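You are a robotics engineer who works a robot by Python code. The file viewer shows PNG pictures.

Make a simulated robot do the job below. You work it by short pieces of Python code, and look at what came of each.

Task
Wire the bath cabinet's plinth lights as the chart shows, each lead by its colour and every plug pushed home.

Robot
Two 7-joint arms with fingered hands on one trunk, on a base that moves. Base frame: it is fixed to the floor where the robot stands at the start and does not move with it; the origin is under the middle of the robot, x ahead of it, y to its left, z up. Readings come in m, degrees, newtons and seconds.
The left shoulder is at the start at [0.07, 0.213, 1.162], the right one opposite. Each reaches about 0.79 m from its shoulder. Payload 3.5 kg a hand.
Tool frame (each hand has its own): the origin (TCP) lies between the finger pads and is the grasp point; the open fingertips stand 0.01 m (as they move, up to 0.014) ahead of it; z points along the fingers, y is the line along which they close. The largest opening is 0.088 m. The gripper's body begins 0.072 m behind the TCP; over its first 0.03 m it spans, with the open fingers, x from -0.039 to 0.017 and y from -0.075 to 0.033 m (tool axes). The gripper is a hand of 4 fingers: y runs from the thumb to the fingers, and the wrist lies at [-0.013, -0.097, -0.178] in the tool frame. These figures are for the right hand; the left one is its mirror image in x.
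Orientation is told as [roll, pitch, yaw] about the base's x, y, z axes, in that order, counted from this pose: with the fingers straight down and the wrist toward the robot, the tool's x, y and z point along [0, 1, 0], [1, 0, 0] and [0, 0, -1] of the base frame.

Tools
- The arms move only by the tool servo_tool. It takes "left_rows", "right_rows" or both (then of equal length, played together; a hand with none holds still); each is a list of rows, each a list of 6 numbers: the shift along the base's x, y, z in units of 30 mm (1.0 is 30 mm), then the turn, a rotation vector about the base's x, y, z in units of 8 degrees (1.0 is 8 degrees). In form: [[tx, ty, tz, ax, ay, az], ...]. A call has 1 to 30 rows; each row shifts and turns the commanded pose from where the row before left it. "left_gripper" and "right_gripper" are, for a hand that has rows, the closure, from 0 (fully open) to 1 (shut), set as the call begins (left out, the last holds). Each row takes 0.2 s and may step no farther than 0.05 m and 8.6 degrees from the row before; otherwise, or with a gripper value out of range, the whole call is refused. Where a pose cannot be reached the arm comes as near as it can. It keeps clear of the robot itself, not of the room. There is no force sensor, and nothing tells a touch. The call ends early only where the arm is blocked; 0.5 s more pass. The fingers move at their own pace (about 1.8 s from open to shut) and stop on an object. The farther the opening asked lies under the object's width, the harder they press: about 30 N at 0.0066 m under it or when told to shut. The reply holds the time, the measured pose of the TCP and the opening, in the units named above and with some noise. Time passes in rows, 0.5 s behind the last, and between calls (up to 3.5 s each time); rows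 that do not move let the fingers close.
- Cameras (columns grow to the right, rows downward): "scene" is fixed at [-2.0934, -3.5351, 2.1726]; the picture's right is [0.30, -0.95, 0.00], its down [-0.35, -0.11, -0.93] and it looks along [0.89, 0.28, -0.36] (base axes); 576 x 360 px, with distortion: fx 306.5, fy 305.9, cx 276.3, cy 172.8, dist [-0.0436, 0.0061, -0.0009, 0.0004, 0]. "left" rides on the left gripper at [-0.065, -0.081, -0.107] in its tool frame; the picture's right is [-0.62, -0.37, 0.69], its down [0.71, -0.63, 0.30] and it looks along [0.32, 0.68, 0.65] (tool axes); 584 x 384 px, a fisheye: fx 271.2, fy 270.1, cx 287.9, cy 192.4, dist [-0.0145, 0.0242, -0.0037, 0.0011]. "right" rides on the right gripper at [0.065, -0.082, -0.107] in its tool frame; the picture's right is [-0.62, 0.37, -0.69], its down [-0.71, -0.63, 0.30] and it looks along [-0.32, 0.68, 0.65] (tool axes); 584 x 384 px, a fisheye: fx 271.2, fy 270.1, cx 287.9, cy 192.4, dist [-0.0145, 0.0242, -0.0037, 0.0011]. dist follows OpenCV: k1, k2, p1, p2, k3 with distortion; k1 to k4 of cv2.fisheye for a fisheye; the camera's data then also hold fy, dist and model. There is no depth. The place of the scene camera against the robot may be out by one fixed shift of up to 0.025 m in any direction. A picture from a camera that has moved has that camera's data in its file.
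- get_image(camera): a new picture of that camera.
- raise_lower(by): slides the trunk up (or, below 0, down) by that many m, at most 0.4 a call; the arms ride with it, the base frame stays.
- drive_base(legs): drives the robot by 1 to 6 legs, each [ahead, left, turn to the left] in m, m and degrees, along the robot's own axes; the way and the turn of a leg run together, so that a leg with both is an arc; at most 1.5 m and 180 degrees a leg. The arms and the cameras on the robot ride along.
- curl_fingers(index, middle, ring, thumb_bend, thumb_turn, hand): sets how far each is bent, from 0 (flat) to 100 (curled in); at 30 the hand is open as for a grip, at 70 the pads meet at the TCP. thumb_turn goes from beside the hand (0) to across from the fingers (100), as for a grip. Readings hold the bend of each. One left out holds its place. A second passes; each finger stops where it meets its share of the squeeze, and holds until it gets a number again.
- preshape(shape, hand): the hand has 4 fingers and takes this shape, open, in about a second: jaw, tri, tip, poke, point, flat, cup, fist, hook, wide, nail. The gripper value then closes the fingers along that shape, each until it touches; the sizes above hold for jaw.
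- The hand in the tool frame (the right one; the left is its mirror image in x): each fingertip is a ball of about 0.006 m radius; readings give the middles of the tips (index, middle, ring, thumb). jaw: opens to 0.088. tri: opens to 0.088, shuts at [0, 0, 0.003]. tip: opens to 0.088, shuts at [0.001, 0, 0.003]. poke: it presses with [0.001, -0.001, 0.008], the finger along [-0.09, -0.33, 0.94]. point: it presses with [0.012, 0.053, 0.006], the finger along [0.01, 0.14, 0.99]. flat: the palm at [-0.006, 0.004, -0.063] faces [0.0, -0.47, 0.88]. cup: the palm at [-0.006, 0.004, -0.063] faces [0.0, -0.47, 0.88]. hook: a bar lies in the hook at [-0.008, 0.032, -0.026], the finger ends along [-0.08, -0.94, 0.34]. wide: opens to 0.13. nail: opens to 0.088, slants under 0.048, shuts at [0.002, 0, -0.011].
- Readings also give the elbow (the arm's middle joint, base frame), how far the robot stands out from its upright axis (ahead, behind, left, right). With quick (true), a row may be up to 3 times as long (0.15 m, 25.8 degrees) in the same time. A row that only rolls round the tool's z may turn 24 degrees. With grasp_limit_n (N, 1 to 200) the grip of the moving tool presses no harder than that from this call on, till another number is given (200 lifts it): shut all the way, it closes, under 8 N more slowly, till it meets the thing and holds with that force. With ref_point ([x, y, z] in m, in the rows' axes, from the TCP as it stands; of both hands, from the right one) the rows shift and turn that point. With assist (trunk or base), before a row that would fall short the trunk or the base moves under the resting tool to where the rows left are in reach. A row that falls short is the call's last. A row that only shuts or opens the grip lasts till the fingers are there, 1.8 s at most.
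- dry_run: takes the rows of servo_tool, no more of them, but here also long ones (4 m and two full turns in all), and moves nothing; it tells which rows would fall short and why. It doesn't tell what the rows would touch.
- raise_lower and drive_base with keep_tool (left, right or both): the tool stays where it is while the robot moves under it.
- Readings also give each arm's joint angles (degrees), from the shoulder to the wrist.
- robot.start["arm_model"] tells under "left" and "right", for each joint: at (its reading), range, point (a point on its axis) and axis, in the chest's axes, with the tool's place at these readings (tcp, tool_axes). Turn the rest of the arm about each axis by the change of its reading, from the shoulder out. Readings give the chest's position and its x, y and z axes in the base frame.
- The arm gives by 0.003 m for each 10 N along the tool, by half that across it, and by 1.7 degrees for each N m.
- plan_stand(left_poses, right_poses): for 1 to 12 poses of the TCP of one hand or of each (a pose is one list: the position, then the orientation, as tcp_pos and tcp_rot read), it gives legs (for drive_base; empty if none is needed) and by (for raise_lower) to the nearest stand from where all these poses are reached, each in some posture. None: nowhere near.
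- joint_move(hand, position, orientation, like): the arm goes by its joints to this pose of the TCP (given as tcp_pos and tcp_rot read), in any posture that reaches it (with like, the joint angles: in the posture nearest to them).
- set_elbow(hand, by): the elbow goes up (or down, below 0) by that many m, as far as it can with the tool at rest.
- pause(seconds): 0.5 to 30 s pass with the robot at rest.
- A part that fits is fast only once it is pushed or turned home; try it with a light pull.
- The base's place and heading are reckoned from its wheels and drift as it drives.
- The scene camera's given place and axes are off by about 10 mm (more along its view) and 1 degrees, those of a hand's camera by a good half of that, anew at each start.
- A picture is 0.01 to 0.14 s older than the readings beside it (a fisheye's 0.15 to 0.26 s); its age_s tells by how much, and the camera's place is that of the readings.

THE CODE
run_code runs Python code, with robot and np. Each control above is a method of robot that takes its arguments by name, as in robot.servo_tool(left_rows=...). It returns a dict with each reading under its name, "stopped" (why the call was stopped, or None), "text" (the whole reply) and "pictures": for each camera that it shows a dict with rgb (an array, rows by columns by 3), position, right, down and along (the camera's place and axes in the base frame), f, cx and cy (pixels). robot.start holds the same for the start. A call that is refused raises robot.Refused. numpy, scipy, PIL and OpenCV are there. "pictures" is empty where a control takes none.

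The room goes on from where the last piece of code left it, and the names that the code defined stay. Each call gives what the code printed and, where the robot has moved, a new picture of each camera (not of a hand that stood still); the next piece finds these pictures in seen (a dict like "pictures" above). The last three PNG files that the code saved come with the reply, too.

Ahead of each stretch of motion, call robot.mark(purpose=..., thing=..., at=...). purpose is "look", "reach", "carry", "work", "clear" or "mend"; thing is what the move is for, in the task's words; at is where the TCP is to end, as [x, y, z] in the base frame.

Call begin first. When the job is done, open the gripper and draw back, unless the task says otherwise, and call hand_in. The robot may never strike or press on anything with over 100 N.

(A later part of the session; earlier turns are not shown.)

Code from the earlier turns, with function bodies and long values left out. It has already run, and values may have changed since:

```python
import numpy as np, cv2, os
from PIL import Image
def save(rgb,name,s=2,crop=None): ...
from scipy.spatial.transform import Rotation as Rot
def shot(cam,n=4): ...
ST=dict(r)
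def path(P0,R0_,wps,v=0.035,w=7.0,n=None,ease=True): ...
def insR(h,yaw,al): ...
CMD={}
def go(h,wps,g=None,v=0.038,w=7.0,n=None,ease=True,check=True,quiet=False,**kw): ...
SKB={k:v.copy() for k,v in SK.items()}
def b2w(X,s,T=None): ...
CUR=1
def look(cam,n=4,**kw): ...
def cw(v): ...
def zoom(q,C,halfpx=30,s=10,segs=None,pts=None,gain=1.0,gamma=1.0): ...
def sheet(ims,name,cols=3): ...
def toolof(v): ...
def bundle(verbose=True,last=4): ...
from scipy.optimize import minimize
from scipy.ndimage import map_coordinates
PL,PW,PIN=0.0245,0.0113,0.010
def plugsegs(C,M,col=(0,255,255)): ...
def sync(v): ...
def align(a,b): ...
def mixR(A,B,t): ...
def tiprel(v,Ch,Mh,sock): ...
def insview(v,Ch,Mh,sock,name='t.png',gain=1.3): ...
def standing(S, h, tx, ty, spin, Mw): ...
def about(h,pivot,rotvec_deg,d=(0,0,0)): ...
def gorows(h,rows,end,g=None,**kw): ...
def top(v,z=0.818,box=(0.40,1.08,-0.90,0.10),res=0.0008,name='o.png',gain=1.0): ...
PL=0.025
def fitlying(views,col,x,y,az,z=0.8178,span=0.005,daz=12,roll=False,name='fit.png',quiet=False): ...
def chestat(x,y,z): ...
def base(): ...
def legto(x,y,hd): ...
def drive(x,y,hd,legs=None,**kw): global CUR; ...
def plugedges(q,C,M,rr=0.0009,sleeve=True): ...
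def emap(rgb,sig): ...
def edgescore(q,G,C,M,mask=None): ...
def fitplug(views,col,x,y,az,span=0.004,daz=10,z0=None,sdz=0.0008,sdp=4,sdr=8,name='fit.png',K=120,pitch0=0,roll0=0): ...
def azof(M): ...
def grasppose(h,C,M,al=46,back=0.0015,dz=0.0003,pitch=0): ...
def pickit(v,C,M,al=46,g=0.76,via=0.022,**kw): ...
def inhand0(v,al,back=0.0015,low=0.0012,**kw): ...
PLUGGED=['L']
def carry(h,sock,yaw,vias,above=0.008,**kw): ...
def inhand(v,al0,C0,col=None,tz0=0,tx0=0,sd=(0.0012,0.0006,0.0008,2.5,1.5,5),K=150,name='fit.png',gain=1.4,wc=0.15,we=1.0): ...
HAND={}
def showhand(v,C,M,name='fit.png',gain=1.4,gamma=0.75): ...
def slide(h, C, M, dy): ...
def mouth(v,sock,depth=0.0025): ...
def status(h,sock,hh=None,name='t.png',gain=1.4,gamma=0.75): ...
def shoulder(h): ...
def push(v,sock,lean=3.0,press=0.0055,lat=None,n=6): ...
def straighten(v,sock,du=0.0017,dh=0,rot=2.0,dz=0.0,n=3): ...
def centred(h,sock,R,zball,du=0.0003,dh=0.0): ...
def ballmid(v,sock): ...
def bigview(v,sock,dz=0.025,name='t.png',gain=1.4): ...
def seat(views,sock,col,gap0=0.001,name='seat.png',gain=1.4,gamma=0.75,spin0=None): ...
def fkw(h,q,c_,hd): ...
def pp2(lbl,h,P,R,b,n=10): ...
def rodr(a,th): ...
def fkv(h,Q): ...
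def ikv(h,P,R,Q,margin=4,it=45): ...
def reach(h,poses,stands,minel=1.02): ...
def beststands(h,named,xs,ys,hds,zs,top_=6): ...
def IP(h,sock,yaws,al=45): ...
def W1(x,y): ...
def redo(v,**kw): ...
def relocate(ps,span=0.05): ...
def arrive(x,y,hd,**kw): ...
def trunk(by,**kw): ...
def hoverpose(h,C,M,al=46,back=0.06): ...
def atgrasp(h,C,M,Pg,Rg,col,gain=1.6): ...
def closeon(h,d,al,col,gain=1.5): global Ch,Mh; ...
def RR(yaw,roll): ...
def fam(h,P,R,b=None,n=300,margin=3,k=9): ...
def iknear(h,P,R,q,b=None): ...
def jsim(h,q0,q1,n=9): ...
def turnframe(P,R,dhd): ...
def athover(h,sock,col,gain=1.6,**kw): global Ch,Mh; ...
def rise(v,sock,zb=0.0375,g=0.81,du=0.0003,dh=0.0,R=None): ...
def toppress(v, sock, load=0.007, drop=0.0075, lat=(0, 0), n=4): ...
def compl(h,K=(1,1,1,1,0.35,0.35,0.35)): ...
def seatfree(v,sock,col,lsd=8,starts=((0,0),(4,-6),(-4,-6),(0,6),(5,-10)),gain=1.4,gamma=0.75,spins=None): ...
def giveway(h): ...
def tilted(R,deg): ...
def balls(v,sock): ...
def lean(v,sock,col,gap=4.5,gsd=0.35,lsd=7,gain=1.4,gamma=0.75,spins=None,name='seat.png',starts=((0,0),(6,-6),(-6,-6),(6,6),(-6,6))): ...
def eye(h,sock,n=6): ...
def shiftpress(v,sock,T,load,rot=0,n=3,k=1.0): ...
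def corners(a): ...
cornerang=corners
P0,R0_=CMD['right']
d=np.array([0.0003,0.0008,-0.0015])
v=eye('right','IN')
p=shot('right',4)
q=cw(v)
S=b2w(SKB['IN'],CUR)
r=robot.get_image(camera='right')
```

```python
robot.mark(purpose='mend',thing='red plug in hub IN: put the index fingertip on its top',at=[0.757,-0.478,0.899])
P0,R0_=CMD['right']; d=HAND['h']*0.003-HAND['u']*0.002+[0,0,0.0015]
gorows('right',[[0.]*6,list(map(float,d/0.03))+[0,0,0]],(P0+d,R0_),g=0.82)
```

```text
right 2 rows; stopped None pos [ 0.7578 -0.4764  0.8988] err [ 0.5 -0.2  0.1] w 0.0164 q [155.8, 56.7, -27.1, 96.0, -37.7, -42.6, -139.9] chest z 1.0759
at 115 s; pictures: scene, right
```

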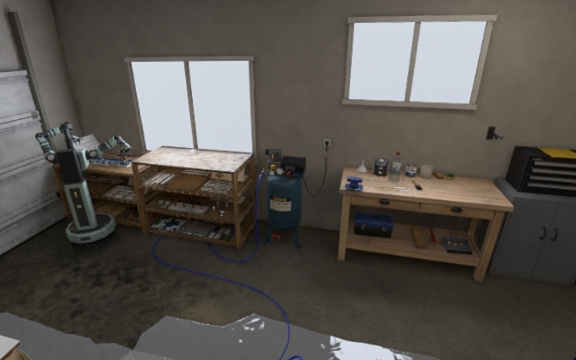

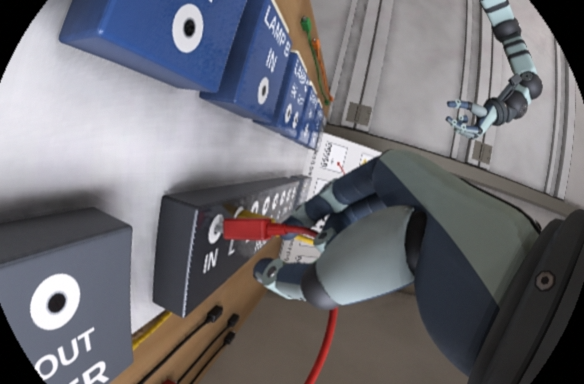

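```python
v=eye('right','IN'); T,a=lean(v,'IN','red',gap=4.5,gsd=0.25); print(cornerang(a))
```

```text
right 6 ['CIN', 'B', 'A', '3', '2', 'DRIVER']
uhz: index [13.3  2.9 40.2] thumb [-16.1   3.6  38.4] mid [-1.4  3.2 39.3] | tool [ 0.  14.3  3.6] [  0.2 -15.1   2.9] | hand-cmd xyz [-0.3 -0.3  0.9]
fits [(np.float64(-73.8), [4.2, -11.8, 13.6, 16.9]), (np.float64(-47.9), [4.3, 2.7, -6.4, 49.2]), (np.float64(-47.8), [4.1, 8.5, 7.8, 50.8])]
top xyz [-5.8  7.1 27.8] uhz [ 9.1 -0.1 27.8]
-12.000960604882493
at 115 s; pictures: seat.png
```

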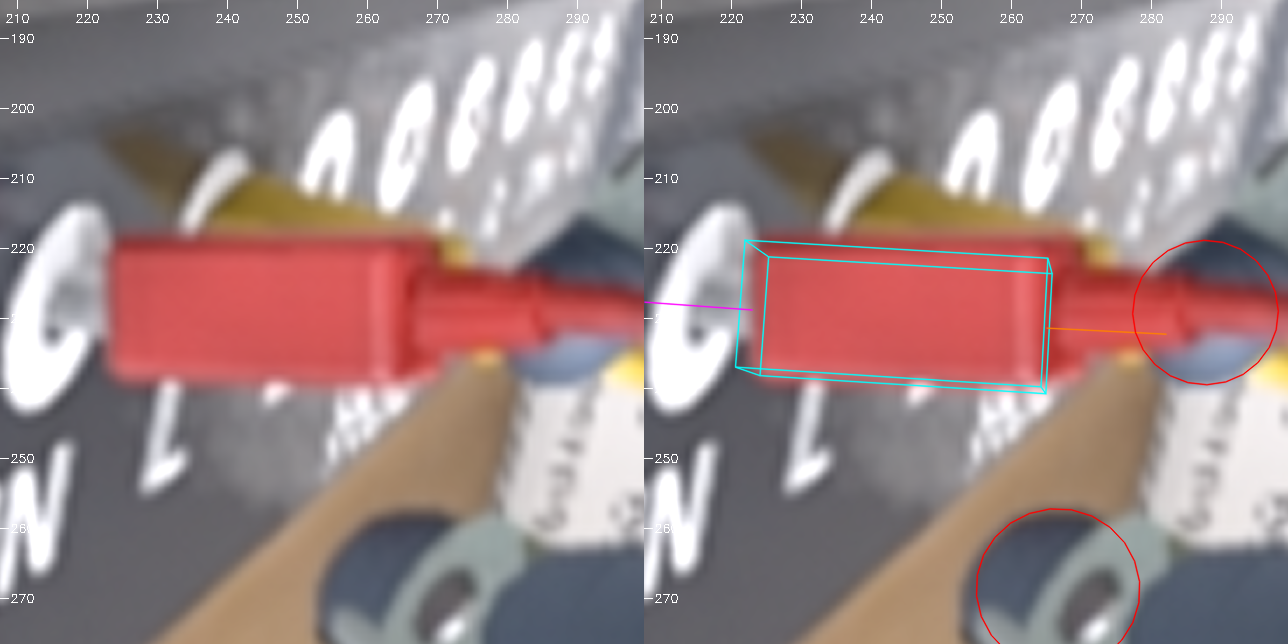

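```python
T,a=lean(v,'IN','red',gap=5.5,gsd=1.5,lsd=20,starts=((-17,4),(-17,-4),(-15,10),(-19,0)),spins=np.arange(0,90,5)); print(cornerang(a), a)
vl=look('left',8,skip=PLUGGED+['IN']); bundle(verbose=False)
S=b2w(SKB['IN'],CUR); M0=np.array([[0,0,-1.],[0,1,0],[1,0,0]]).T; C,M=standing(S+[0,0,-0.002],a[0]/1000+0.002,a[1],a[2],a[3]*5,M0)
sheet([zoom(cw(vl),S+[0,0,0.015],22,14,gain=1.0,gamma=0.8,segs=sg) for sg in (None,plugsegs(C,M))],'t2.png')
```

```text
fits [(np.float64(-82.6), [5.9, -15.9, 2.2, 89.1]), (np.float64(-82.5), [5.9, -15.8, 2.2, 88.9]), (np.float64(-82.5), [5.9, -15.8, 2.5, 89.1])]
top xyz [-9.   1.2 29.6] uhz [ 6.7  6.1 29.6]
5.8099787498052535 [  5.8742 -15.8661   2.1906  17.8174   0.0917   0.0944]
left 11 ['DOORR', 'E', 'D', 'COUT', 'CIN', 'B', 'DIMMER', 'R', 'DIM', '4', '3']
at 115 s; pictures: seat.png, t2.png
```

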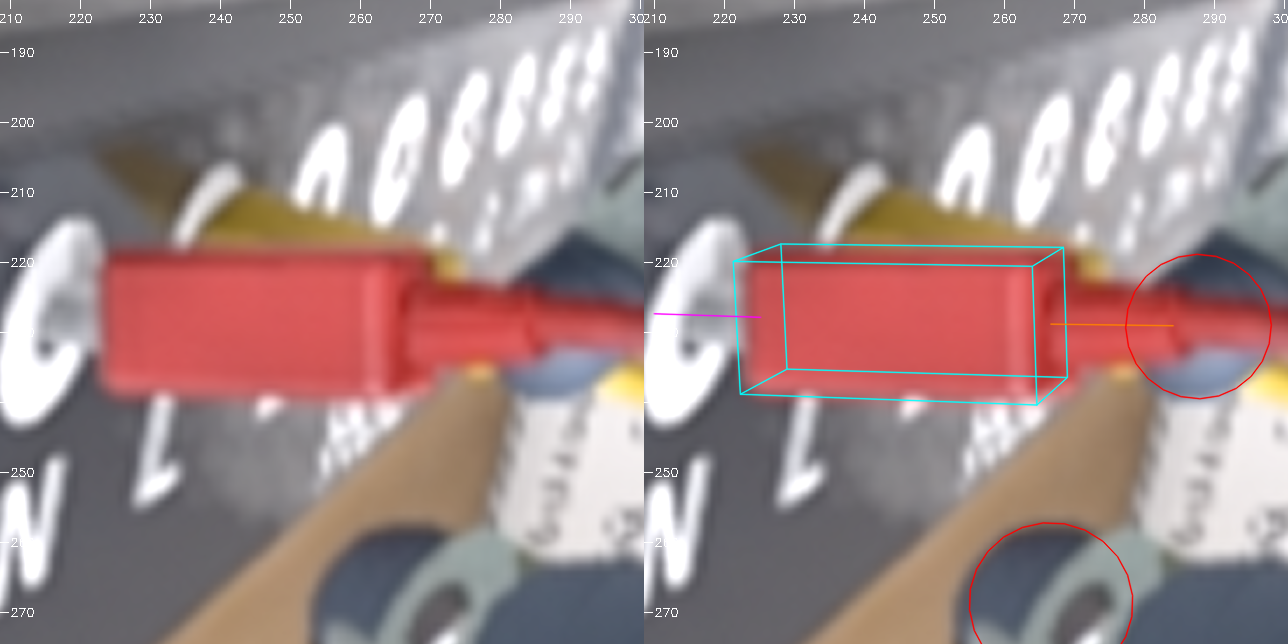

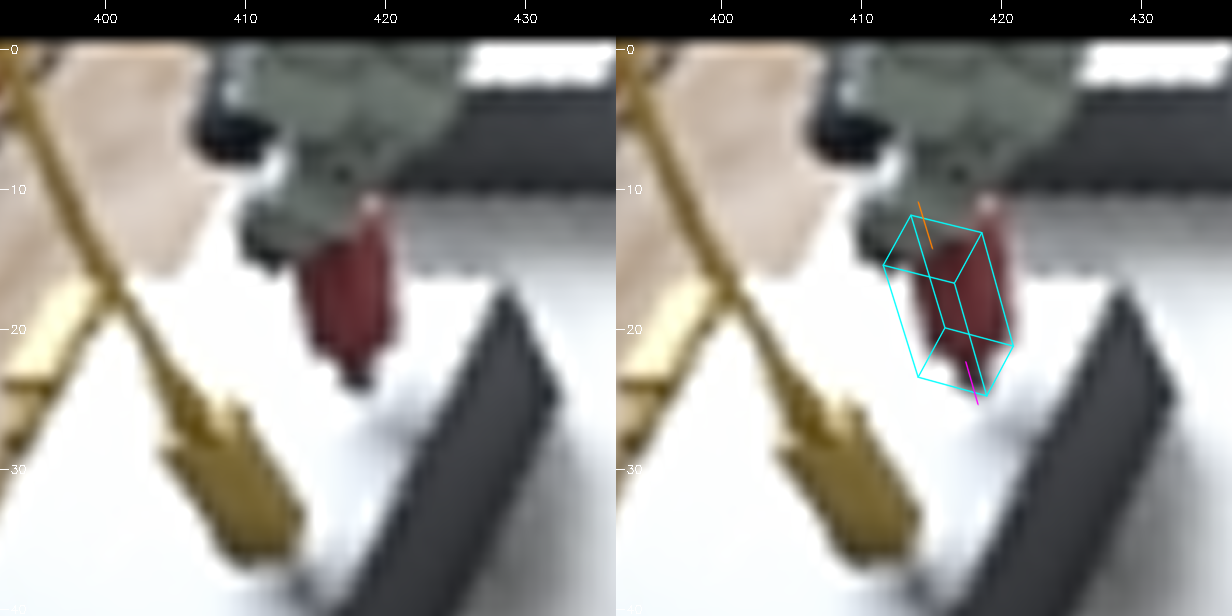

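```python
def lean2(vs,sock,col,gap=4.5,gsd=0.5,lsd=7,gain=1.4,gamma=0.75,spins=None,name='seat.png',starts=((0,0),(6,-6),(-6,-6),(6,6),(-6,6)),wts=None):
    qs=[cw(v) for v in vs]; S=b2w(SKB[sock],CUR); M0=np.array([[0,0,-1.],[0,1,0],[1,0,0]]).T
    def mk(a): return standing(S+[a[4]*0.0003,a[5]*0.0003,-0.003],a[0]/1000+0.003,a[1],a[2],a[3]*5,M0)
    Gs=[emap(q['rgb'],0.6) for q in qs]; wts=wts or [1]*len(qs)
    def sc(q,G,C,M):
        uv,n,W=plugedges(q,C,M); keep=np.ones(len(W),bool); keep[-18:-6]=False
        x=np.clip(uv[:,0],0,582.9); y=np.clip(uv[:,1],0,382.9)
        smp=lambda I: np.stack([map_coordinates(I[...,k],[y,x],order=1) for k in range(3)],1)
        g=np.linalg.norm(smp(G[0])*n[:,:1]+smp(G[1])*n[:,1:],axis=1); g=g/(g+0.1)*1.4 if np.linalg.norm(q['position']-C)<0.2 else g/(g+0.4)*2.5
        return (g*W*keep).sum()/50
    cost=lambda a:-150*sum(w*sc(q,G,*mk(a)) for q,G,w in zip(qs,Gs,wts))+0.5*(((a[0]-gap)/gsd)**2+(a[1]/lsd)**2+(a[2]/lsd)**2+a[4]**2+a[5]**2); res=[]
    for tx,ty in starts:
        a0=min((np.array([gap,tx,ty,s,0,0.]) for s in (np.arange(0,18,1.0) if spins is None else np.array(spins)/5)),key=cost)
        r=minimize(cost,a0,method='Nelder-Mead',options=dict(initial_simplex=np.vstack([a0,a0+np.diag([.5,2,2,.7,.7,.7])]),xatol=0.03,fatol=0.02,maxfev=700)); res.append((r.fun,r.x))
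    res.sort(key=lambda t:t[0]); a=res[0][1]; C,M=mk(a); T=C-M[:,0]*PL/2-S
    B=np.array([HAND['u'],HAND['h'],[0,0,1]])
    print('fits',[(round(float(c),1),np.round(x[:4]*[1,1,1,5],1).tolist()) for c,x in res[:3]]); print('top xyz',np.round(T*1000,1),'uhz',np.round(B@T*1000,1))
    ims=[]
    for q in qs:
        hp=int(np.clip(0.026/np.linalg.norm(q['position']-C)*271,14,45)); ims+=[zoom(q,C,hp,520//(2*hp),segs=sg,gain=gain,gamma=gamma) for sg in (None,plugsegs(C,M))]
    if name: sheet(ims,name,2)
    return T,a,C,M
T,a,C,M=lean2([v,vl],'IN','red',gap=6,gsd=1.5,lsd=20,starts=((-17,-4),(-18,-8),(-16,0)),spins=np.arange(80,100,5))
```

```text
fits [(-168.2, [7.7, -16.8, -6.6, 89.0]), (-166.6, [6.7, -16.8, -6.6, 87.4]), (-166.1, [6.0, -16.9, -6.1, 88.9])]
top xyz [-10.2  -4.   31. ] uhz [ 3.5 10.3 31. ]
at 115 s; pictures: seat.png
```

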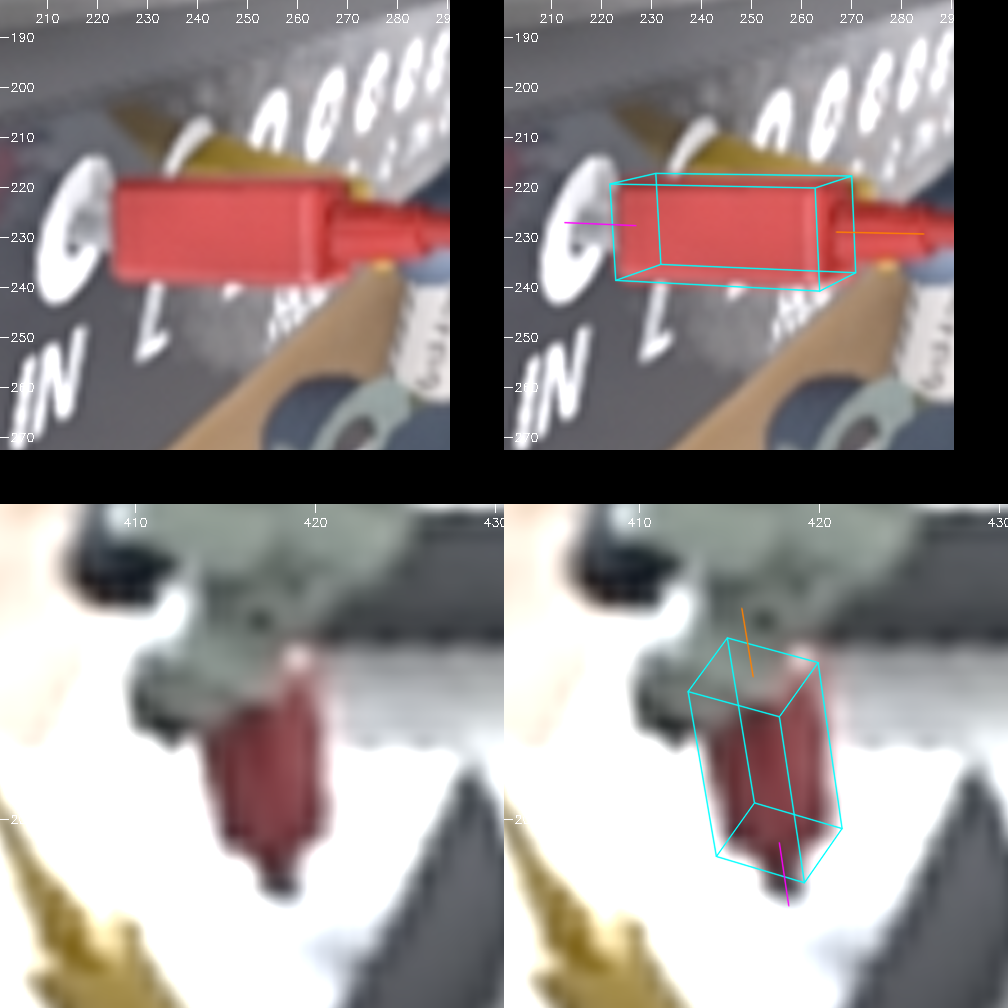

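```python
S=b2w(SKB['IN'],CUR); R1_=insR('right',100,45); tipc=np.array([0.0005,-0.0006,0.003])
Pt=S+np.array([-0.0065,-0.003,0.0245])-R1_@tipc
robot.mark(purpose='mend',thing='red plug in hub IN: grip its flanks again',at=list(map(float,Pt)))
P0,R0_=CMD['right']
go('right',[(Pt+[0.002,0,0.011],mixR(R0_,R1_,0.8)),(Pt,R1_)],g=0.75,n=7); print(ST['right_elbow'] if 'right_elbow' in ST else [k for k in ST])
```

```text
right 7 rows; stopped None pos [ 0.7515 -0.4764  0.8873] err mm [-0.7 -1.5  2.2] rot err [-0.4 -0.1  0.1] w 0.0212 q [156.3, 40.8, -36.4, 118.7, -39.5, -0.7, -129.9] chest z 1.0769
[0.5164, -0.6565, 1.2616]
at 117 s; pictures: scene, right
```

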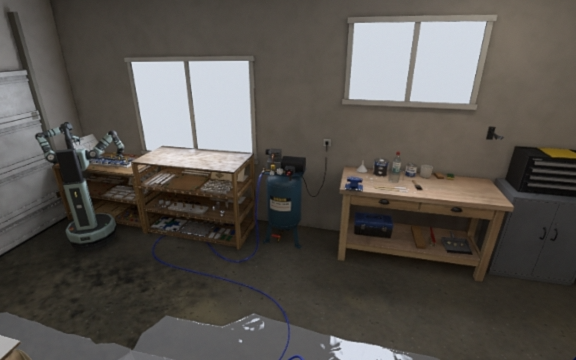

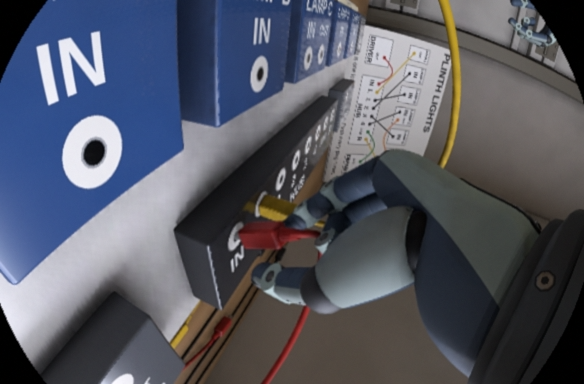

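```python
v=eye('right','IN'); vl=look('left',8,skip=PLUGGED+['IN']); bundle(verbose=False)
T,a,C,M=lean2([v,vl],'IN','red',gap=7,gsd=1.5,lsd=20,starts=((-17,-4),(-10,-8),(-10,0),(-4,-4)),spins=np.arange(0,90,6),wts=[1,0.6]); print(cornerang(a))
```

```text
right 8 ['COUT', 'CIN', 'B', 'A', '4', '3', '2', '1']
uhz: index [15.6  6.3 27.1] thumb [-18.8   6.9  27.6] mid [-1.6  6.6 27.4] | tool [-0.1 17.2  3.2] [  0.1 -17.2   2.6] | hand-cmd xyz [ 0.1 -0.4  2.5]
left 9 ['DOORR', 'E', 'D', 'COUT', 'DIMMER', 'R', 'DIM', '4', '3']
fits [(-91.0, [3.0, -11.5, 8.6, 33.1]), (-90.8, [2.9, -10.7, 9.3, 30.0]), (-86.4, [5.1, 6.3, 2.1, -15.1])]
top xyz [-6.1  4.2 27.1] uhz [ 5.2  5.2 27.1]
1.6321798731115535
at 118 s; pictures: seat.png
```

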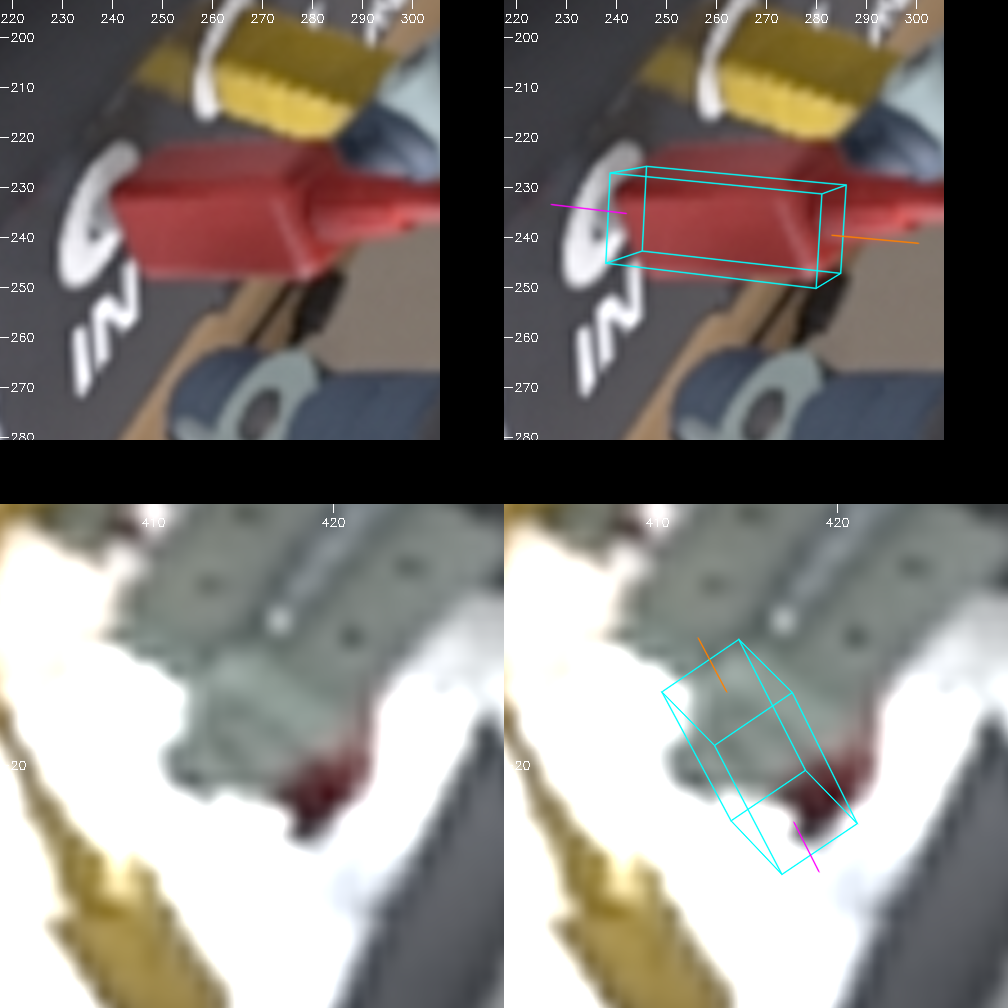

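```python
T,a,C,M=lean2([v,vl],'IN','red',gap=8,gsd=2,lsd=40,starts=((-30,-4),(-28,-10),(-25,0),(-35,-10),(-35,0),(-22,-10)),spins=np.arange(0,90,6),wts=[1,0.3]); print(cornerang(a),a)
print(np.round((C-b2w(SKB['IN'],CUR))*1000,1),np.round(M,2))
```

```text
fits [(-96.1, [8.9, -29.8, -7.4, 86.6]), (-96.1, [8.8, -29.8, -7.4, 86.6]), (-95.5, [8.8, -29.4, -7.0, -1.0])]
top xyz [-18.2  -4.2  28.8] uhz [-1.  18.7 28.8]
38.161598808702934 [  8.8615 -29.7902  -7.4435  17.3239   0.0279  -0.3129]
[-12.   -2.8  18. ] [[ 0.49  0.87  0.08]
 [ 0.11  0.03 -0.99]
 [-0.86  0.5  -0.08]]
at 118 s; pictures: seat.png
```

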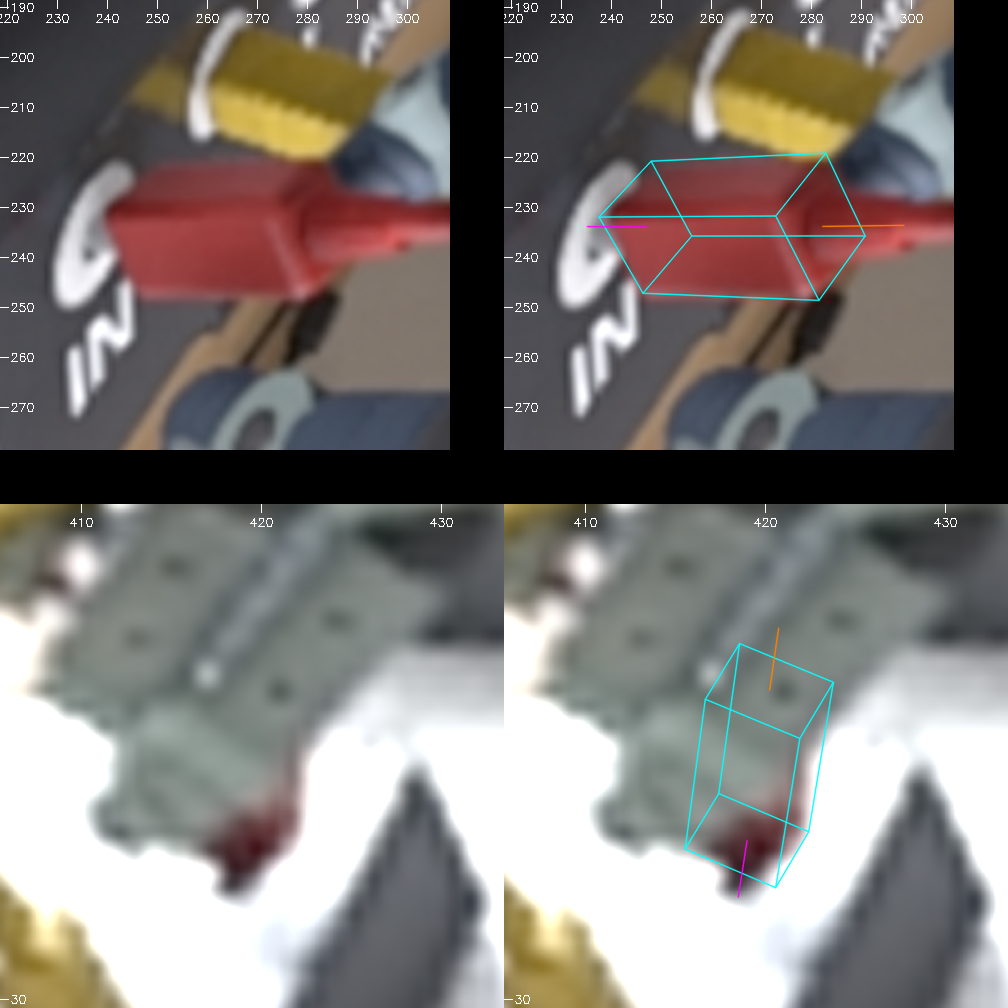

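```python
Pt,Rt=toolof(v); S=b2w(SKB['IN'],CUR); tipc=np.array([0.0005,-0.0006,0.003]); web=np.array([0,-0.005,-0.062])
tgt=C-M[:,0]*0.003; W_=Pt+Rt@web
A=align(Rt@(tipc-web),tgt-W_); R1_=A@Rt; ang=Rot.from_matrix(A).as_rotvec(); print(np.degrees(ang), np.linalg.norm(tgt-W_))
R1_=Rot.from_rotvec(ang*1.0).as_matrix()@Rt; P1=tgt-R1_@tipc
print('alpha',np.degrees(np.arcsin((R1_.T@M[:,0])[2])),np.round(R1_.T@M,2))
sync(v); go('right',[(P1,R1_)],n=3,ease=False)
```

```text
[-0.9201  8.2463  1.2942] 0.06551586699843791
alpha 83.55925223580131 [[ 0.11 -0.98  0.14]
 [ 0.01 -0.14 -0.99]
 [ 0.99  0.11 -0.01]]
right 3 rows; stopped None pos [ 0.7448 -0.4749  0.881 ] err mm [-0.7  0.2 -0.4] rot err [-0.2  0.  -0.3] w 0.0213 q [155.3, 38.9, -35.0, 115.5, -37.0, -8.5, -121.6] chest z 1.0769
at 119 s; pictures: scene, right
```

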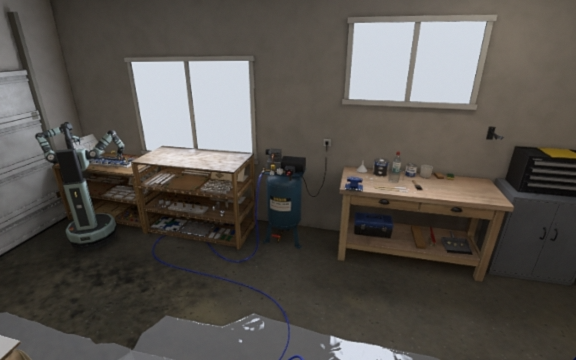

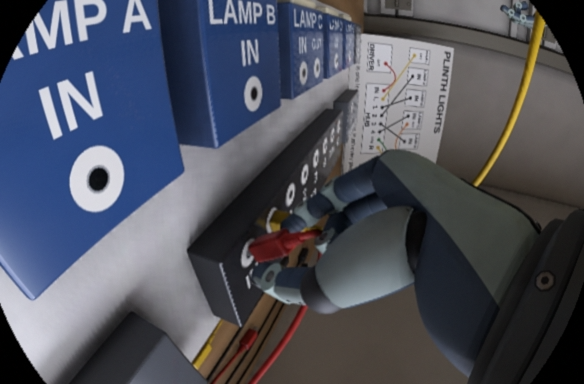

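```python
v=eye('right','IN')
T,a,C,M=lean2([v],'IN','red',gap=9,gsd=0.8,lsd=40,starts=((-30,-4),(-28,-10),(-25,0),(-35,-10),(-35,0),(-40,-10)),spins=np.arange(76,96,4))
Pt,Rt=toolof(v); print('plug in tool',np.round(Rt.T@(C-Pt)*1000,1),np.round(Rt.T@M,2)); bigview(v,'IN',0.025)
```

```text
right 8 ['COUT', 'CIN', 'B', 'A', '4', '3', '2', '1']
uhz: index [18.5 13.3 21.3] thumb [-15.9  13.8  21.4] mid [ 1.3 13.6 21.4] | tool [-0.1 17.2  3.2] [  0.1 -17.2   2.6] | hand-cmd xyz [-0.3  1.2  0.4]
fits [(-83.5, [9.2, -35.4, -6.4, 95.8]), (-83.4, [9.1, -35.3, -6.3, 95.8]), (-83.1, [8.7, -34.9, -5.4, 95.6])]
top xyz [-21.4  -3.4  27.2] uhz [ 0.9 21.7 27.2]
plug in tool [ 3.2 -0.8  5.9] [[ 0.02 -0.96  0.28]
 [-0.03 -0.28 -0.96]
 [ 1.    0.01 -0.04]]
at 120 s; pictures: seat.png, t.png
```

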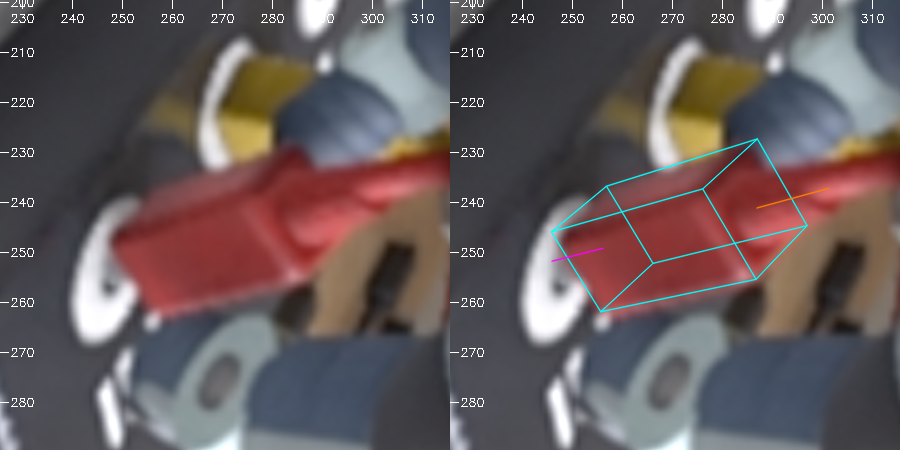

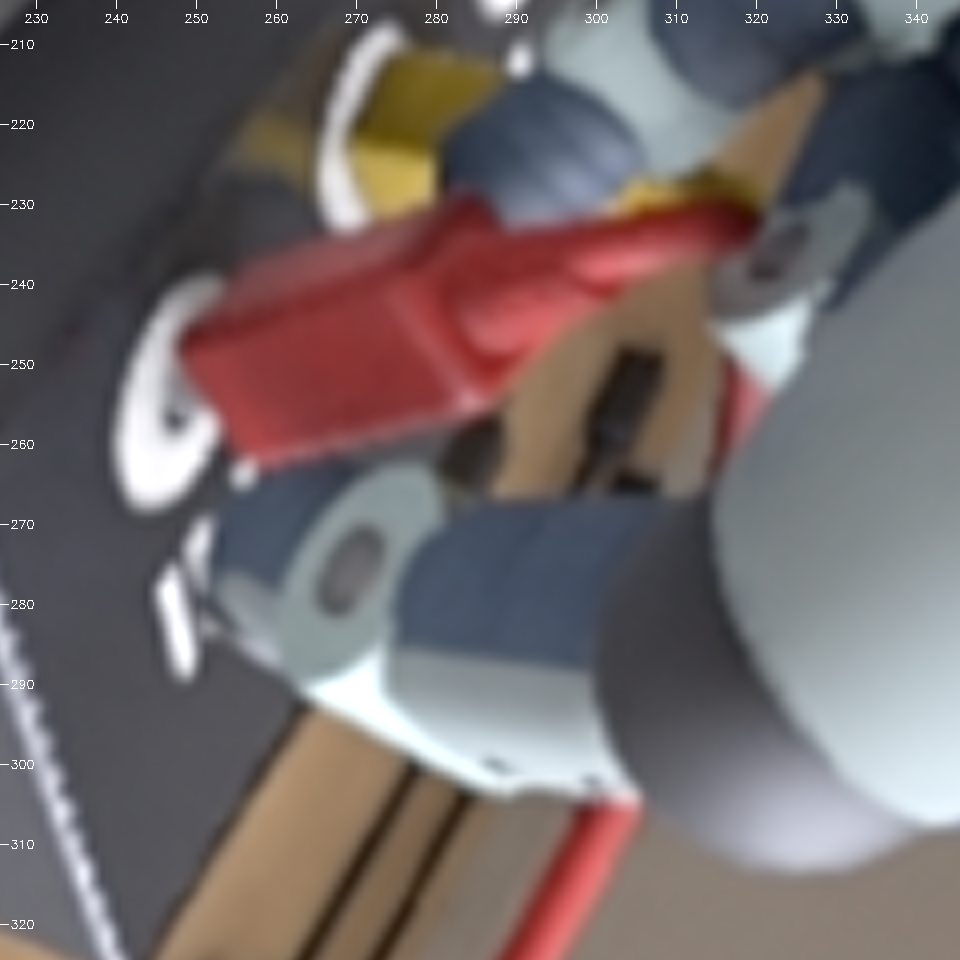

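```python
web=np.array([0,-0.003,-0.045]); W_=Pt+Rt@web; tgt=C-M[:,0]*0.0035
A=align(Rt@(tipc-web),tgt-W_); R1_=A@Rt; P1=tgt-R1_@tipc; print(np.degrees(Rot.from_matrix(A).as_rotvec()))
P0,R0_=CMD['right']; sync(v); P0,R0_=CMD['right']
gorows('right',path(P0,R0_,[(P1,R1_)],n=1),(P1,R1_))
gorows('right',[[0.]*6]*3,(P1,R1_),g=1.0)
```

```text
[-0.7578  3.1237  0.126 ]
right 1 rows; stopped None pos [ 0.7432 -0.4753  0.8811] err [ 0.3 -0.8  0.3] w 0.0213 q [154.9, 38.1, -34.4, 114.0, -35.9, -11.8, -118.1] chest z 1.0768
right 3 rows; stopped None pos [ 0.7427 -0.477   0.8805] err [-0.2 -2.5 -0.3] w 0.0049 q [154.9, 38.1, -34.5, 114.0, -35.8, -11.8, -118.1] chest z 1.0768
at 122 s; pictures: scene, right
```

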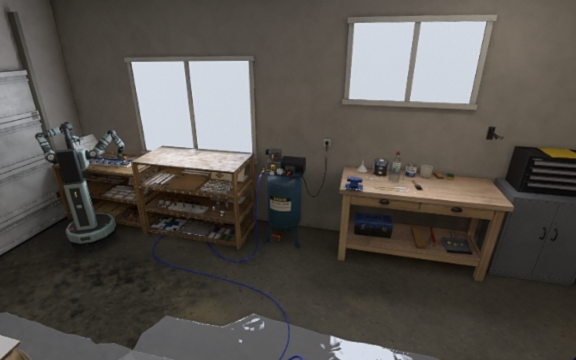

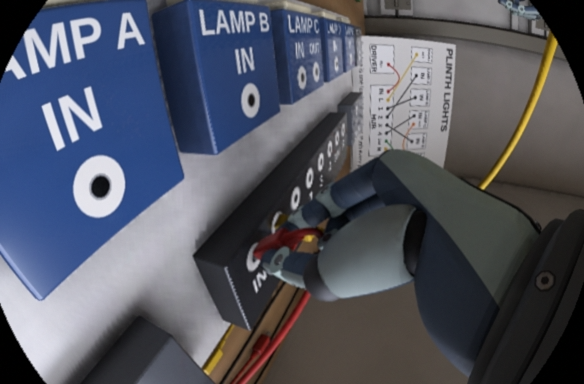

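```python
v=eye('right','IN')
T,a,C,M=lean2([v],'IN','red',gap=9,gsd=0.8,lsd=40,starts=((-30,-4),(-35,-10),(-35,0),(-40,-10),(-40,0)),spins=np.arange(76,106,4))
Pt,Rt=toolof(v); print('plug in tool',np.round(Rt.T@(C-Pt)*1000,1),np.round(Rt.T@M,2)); bigview(v,'IN',0.025)
```

```text
right 9 ['COUT', 'CIN', 'B', 'A', 'DIM', '4', '3', '2', '1']
uhz: index [ 9.6 17.5 18.6] thumb [-7.8 15.4 20.7] mid [ 0.9 16.4 19.7] | tool [1.5 9.8 2.9] [-1.5 -7.6  2.3] | hand-cmd xyz [ 0.1 -1.4 -0.8]
fits [(-73.5, [8.8, -36.7, -3.3, 78.2]), (-71.8, [9.2, -35.5, 0.7, 78.4]), (-71.8, [8.9, -39.6, -9.6, 87.2])]
top xyz [-21.9  -1.8  26.5] uhz [ 2.5 21.8 26.5]
plug in tool [0.1 1.8 6.4] [[-0.06 -1.   -0.03]
 [-0.07  0.03 -1.  ]
 [ 1.   -0.05 -0.08]]
at 122 s; pictures: seat.png, t.png
```

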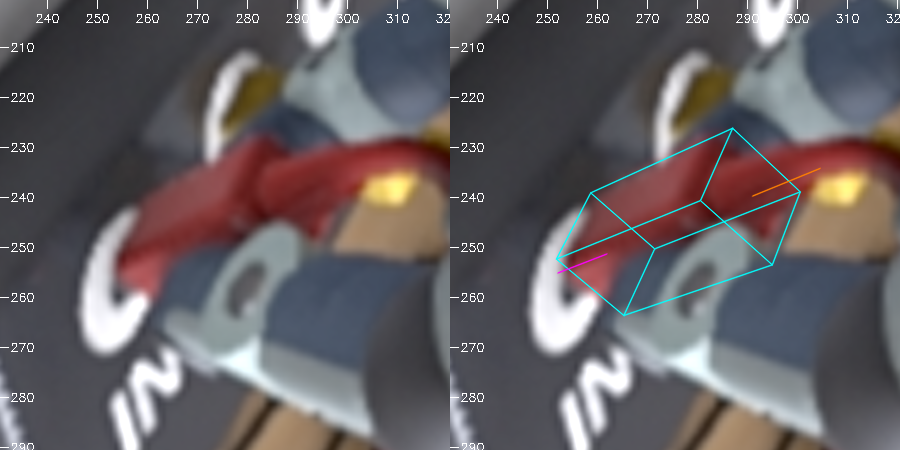

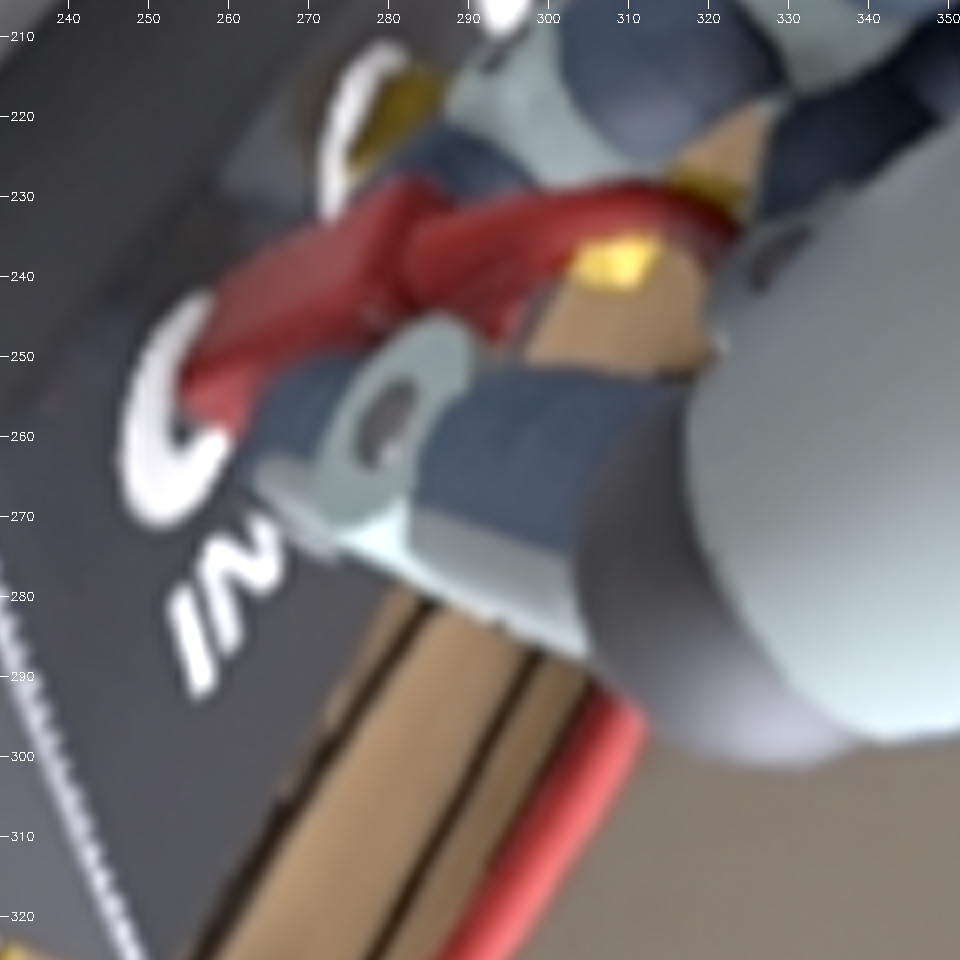

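```python
Ch=Rt.T@(C-Pt); Mh=Rt.T@M; Ch[1]=0.0012; Mh=align(Mh[:,0],np.array([-0.05,-0.04,1])/np.linalg.norm([-0.05,-0.04,1]))@Mh
tipH=Ch+Mh[:,0]*(PL/2+PIN); sync(v); P0,R0_=CMD['right']
R1_=insR('right',72,90); R1_=align(R1_@Mh[:,0],[0,0,-1])@R1_
wps=[]
for t in (0.15,0.4,0.7,1.0):
    R=mixR(R0_,R1_,t); wps.append((S+[0,0,0.004 if t>0.2 else 0.002]-R@tipH,R))
robot.mark(purpose='mend',thing='red plug in hub IN: stand it upright',at=list(map(float,wps[-1][0])))
go('right',wps)
```

```text
right 9 rows; stopped None pos [ 0.759  -0.4734  0.8903] err mm [-1.4  0.4 -0.7] rot err [-0.2 -0.3  0.3] w 0.0 q [150.8, 40.8, -22.8, 96.6, -23.4, -32.2, -67.9] chest z 1.0769
at 124 s; pictures: scene, right
```

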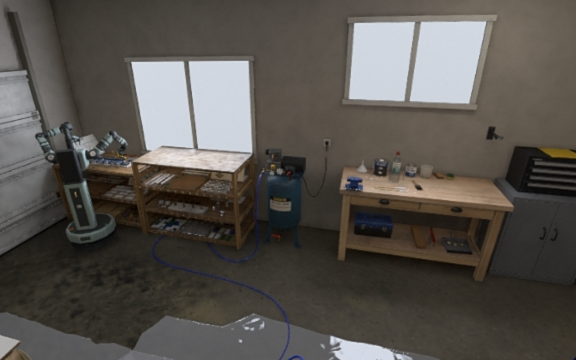

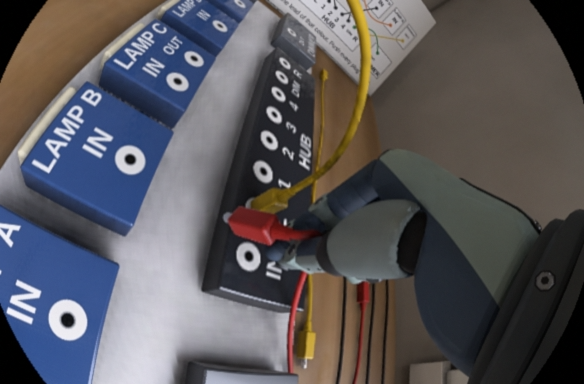

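```python
v=look('right',6,skip=PLUGGED+['IN']); bundle(last=1); balls(v,'IN'); tiprel(v,Ch,Mh,'IN')
Pt,Rt=toolof(v); q=cw(v); t=np.linspace(0,2*np.pi,25); sg=[]
for rad in(0.0032,0.0093):
    pts_=[S+rad*np.array([np.cos(a),np.sin(a),0]) for a in t]; sg+=[(pts_[i],pts_[i+1],(255,0,0)) for i in range(24)]
sheet([zoom(q,S+[0,0,0.02],44,8,gain=1.6,gamma=0.75),zoom(q,S+[0,0,0.02],44,8,gain=1.6,gamma=0.75,segs=sg+plugsegs(Pt+Rt@Ch,Rt@Mh))],'t.png')
```

```text
right 12 ['D', 'COUT', 'CIN', 'B', 'A', 'DIMMER', 'R', 'DIM', '4', '3', '2', '1']
('left', [-4.1, 3.8, 0.3], [-0.2, -0.21, 0.24]) ('right', [1.1, -0.1, 3.5], [0.62, -0.56, -0.19]) sd [[0.3, 0.3, 0.4], [0.2, 0.2, 0.3]]
stand 4 [-2.1  -1.84 -1.09] z 0.8581
  right 4 12 rms 0.09 max 0.21 [-1.3 -1.2  0.5] [ 0.08 -0.    0.03]
uhz: index [-5.3 -2.4 31.6] thumb [ 1.   6.2 31.7] mid [-2.1  1.9 31.6] | tool [ 2.9 -4.3  0.8] [-5.7  2.   0.6] | hand-cmd xyz [ 0.4  0.5 -0.5]
tip - socket (mm) [0.4 0.4 3.6] axis [ 0.004  0.001 -1.   ]
at 125 s; pictures: t.png
```

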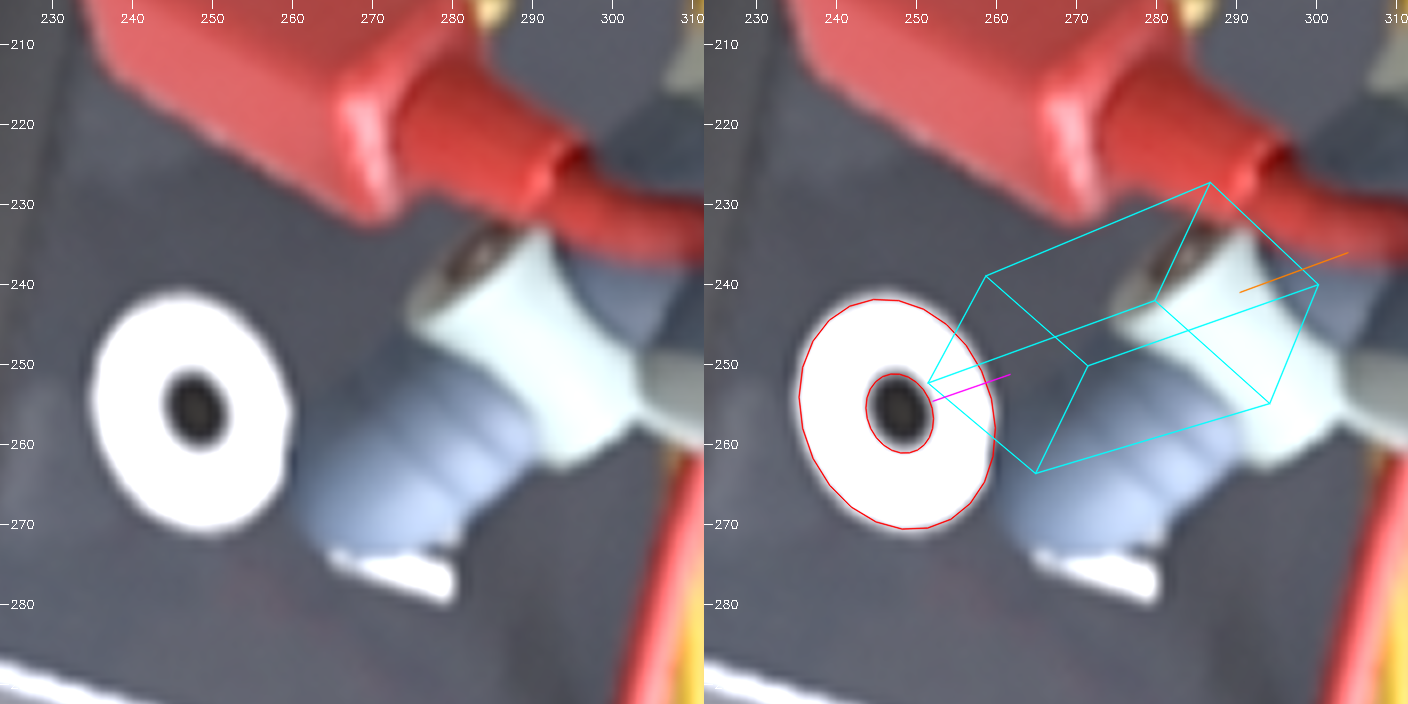

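```python
vl=look('left',8,skip=PLUGGED+['IN']); bundle(verbose=False)
save(v['rgb'],'a.png',2.2); save(vl['rgb'],'b.png',2.2)
q=cw(v); ql=cw(vl); sheet([zoom(q,(262,222),50,6,gain=1.3,gamma=0.8),zoom(ql,S+[-0.01,0,0.02],25,12,gain=1.0,gamma=0.8)],'t.png')
```

```text
left 10 ['DOORR', 'E', 'D', 'COUT', 'CIN', 'DIMMER', 'R', 'DIM', '4', '3']
at 125 s; pictures: a.png, b.png, t.png
```

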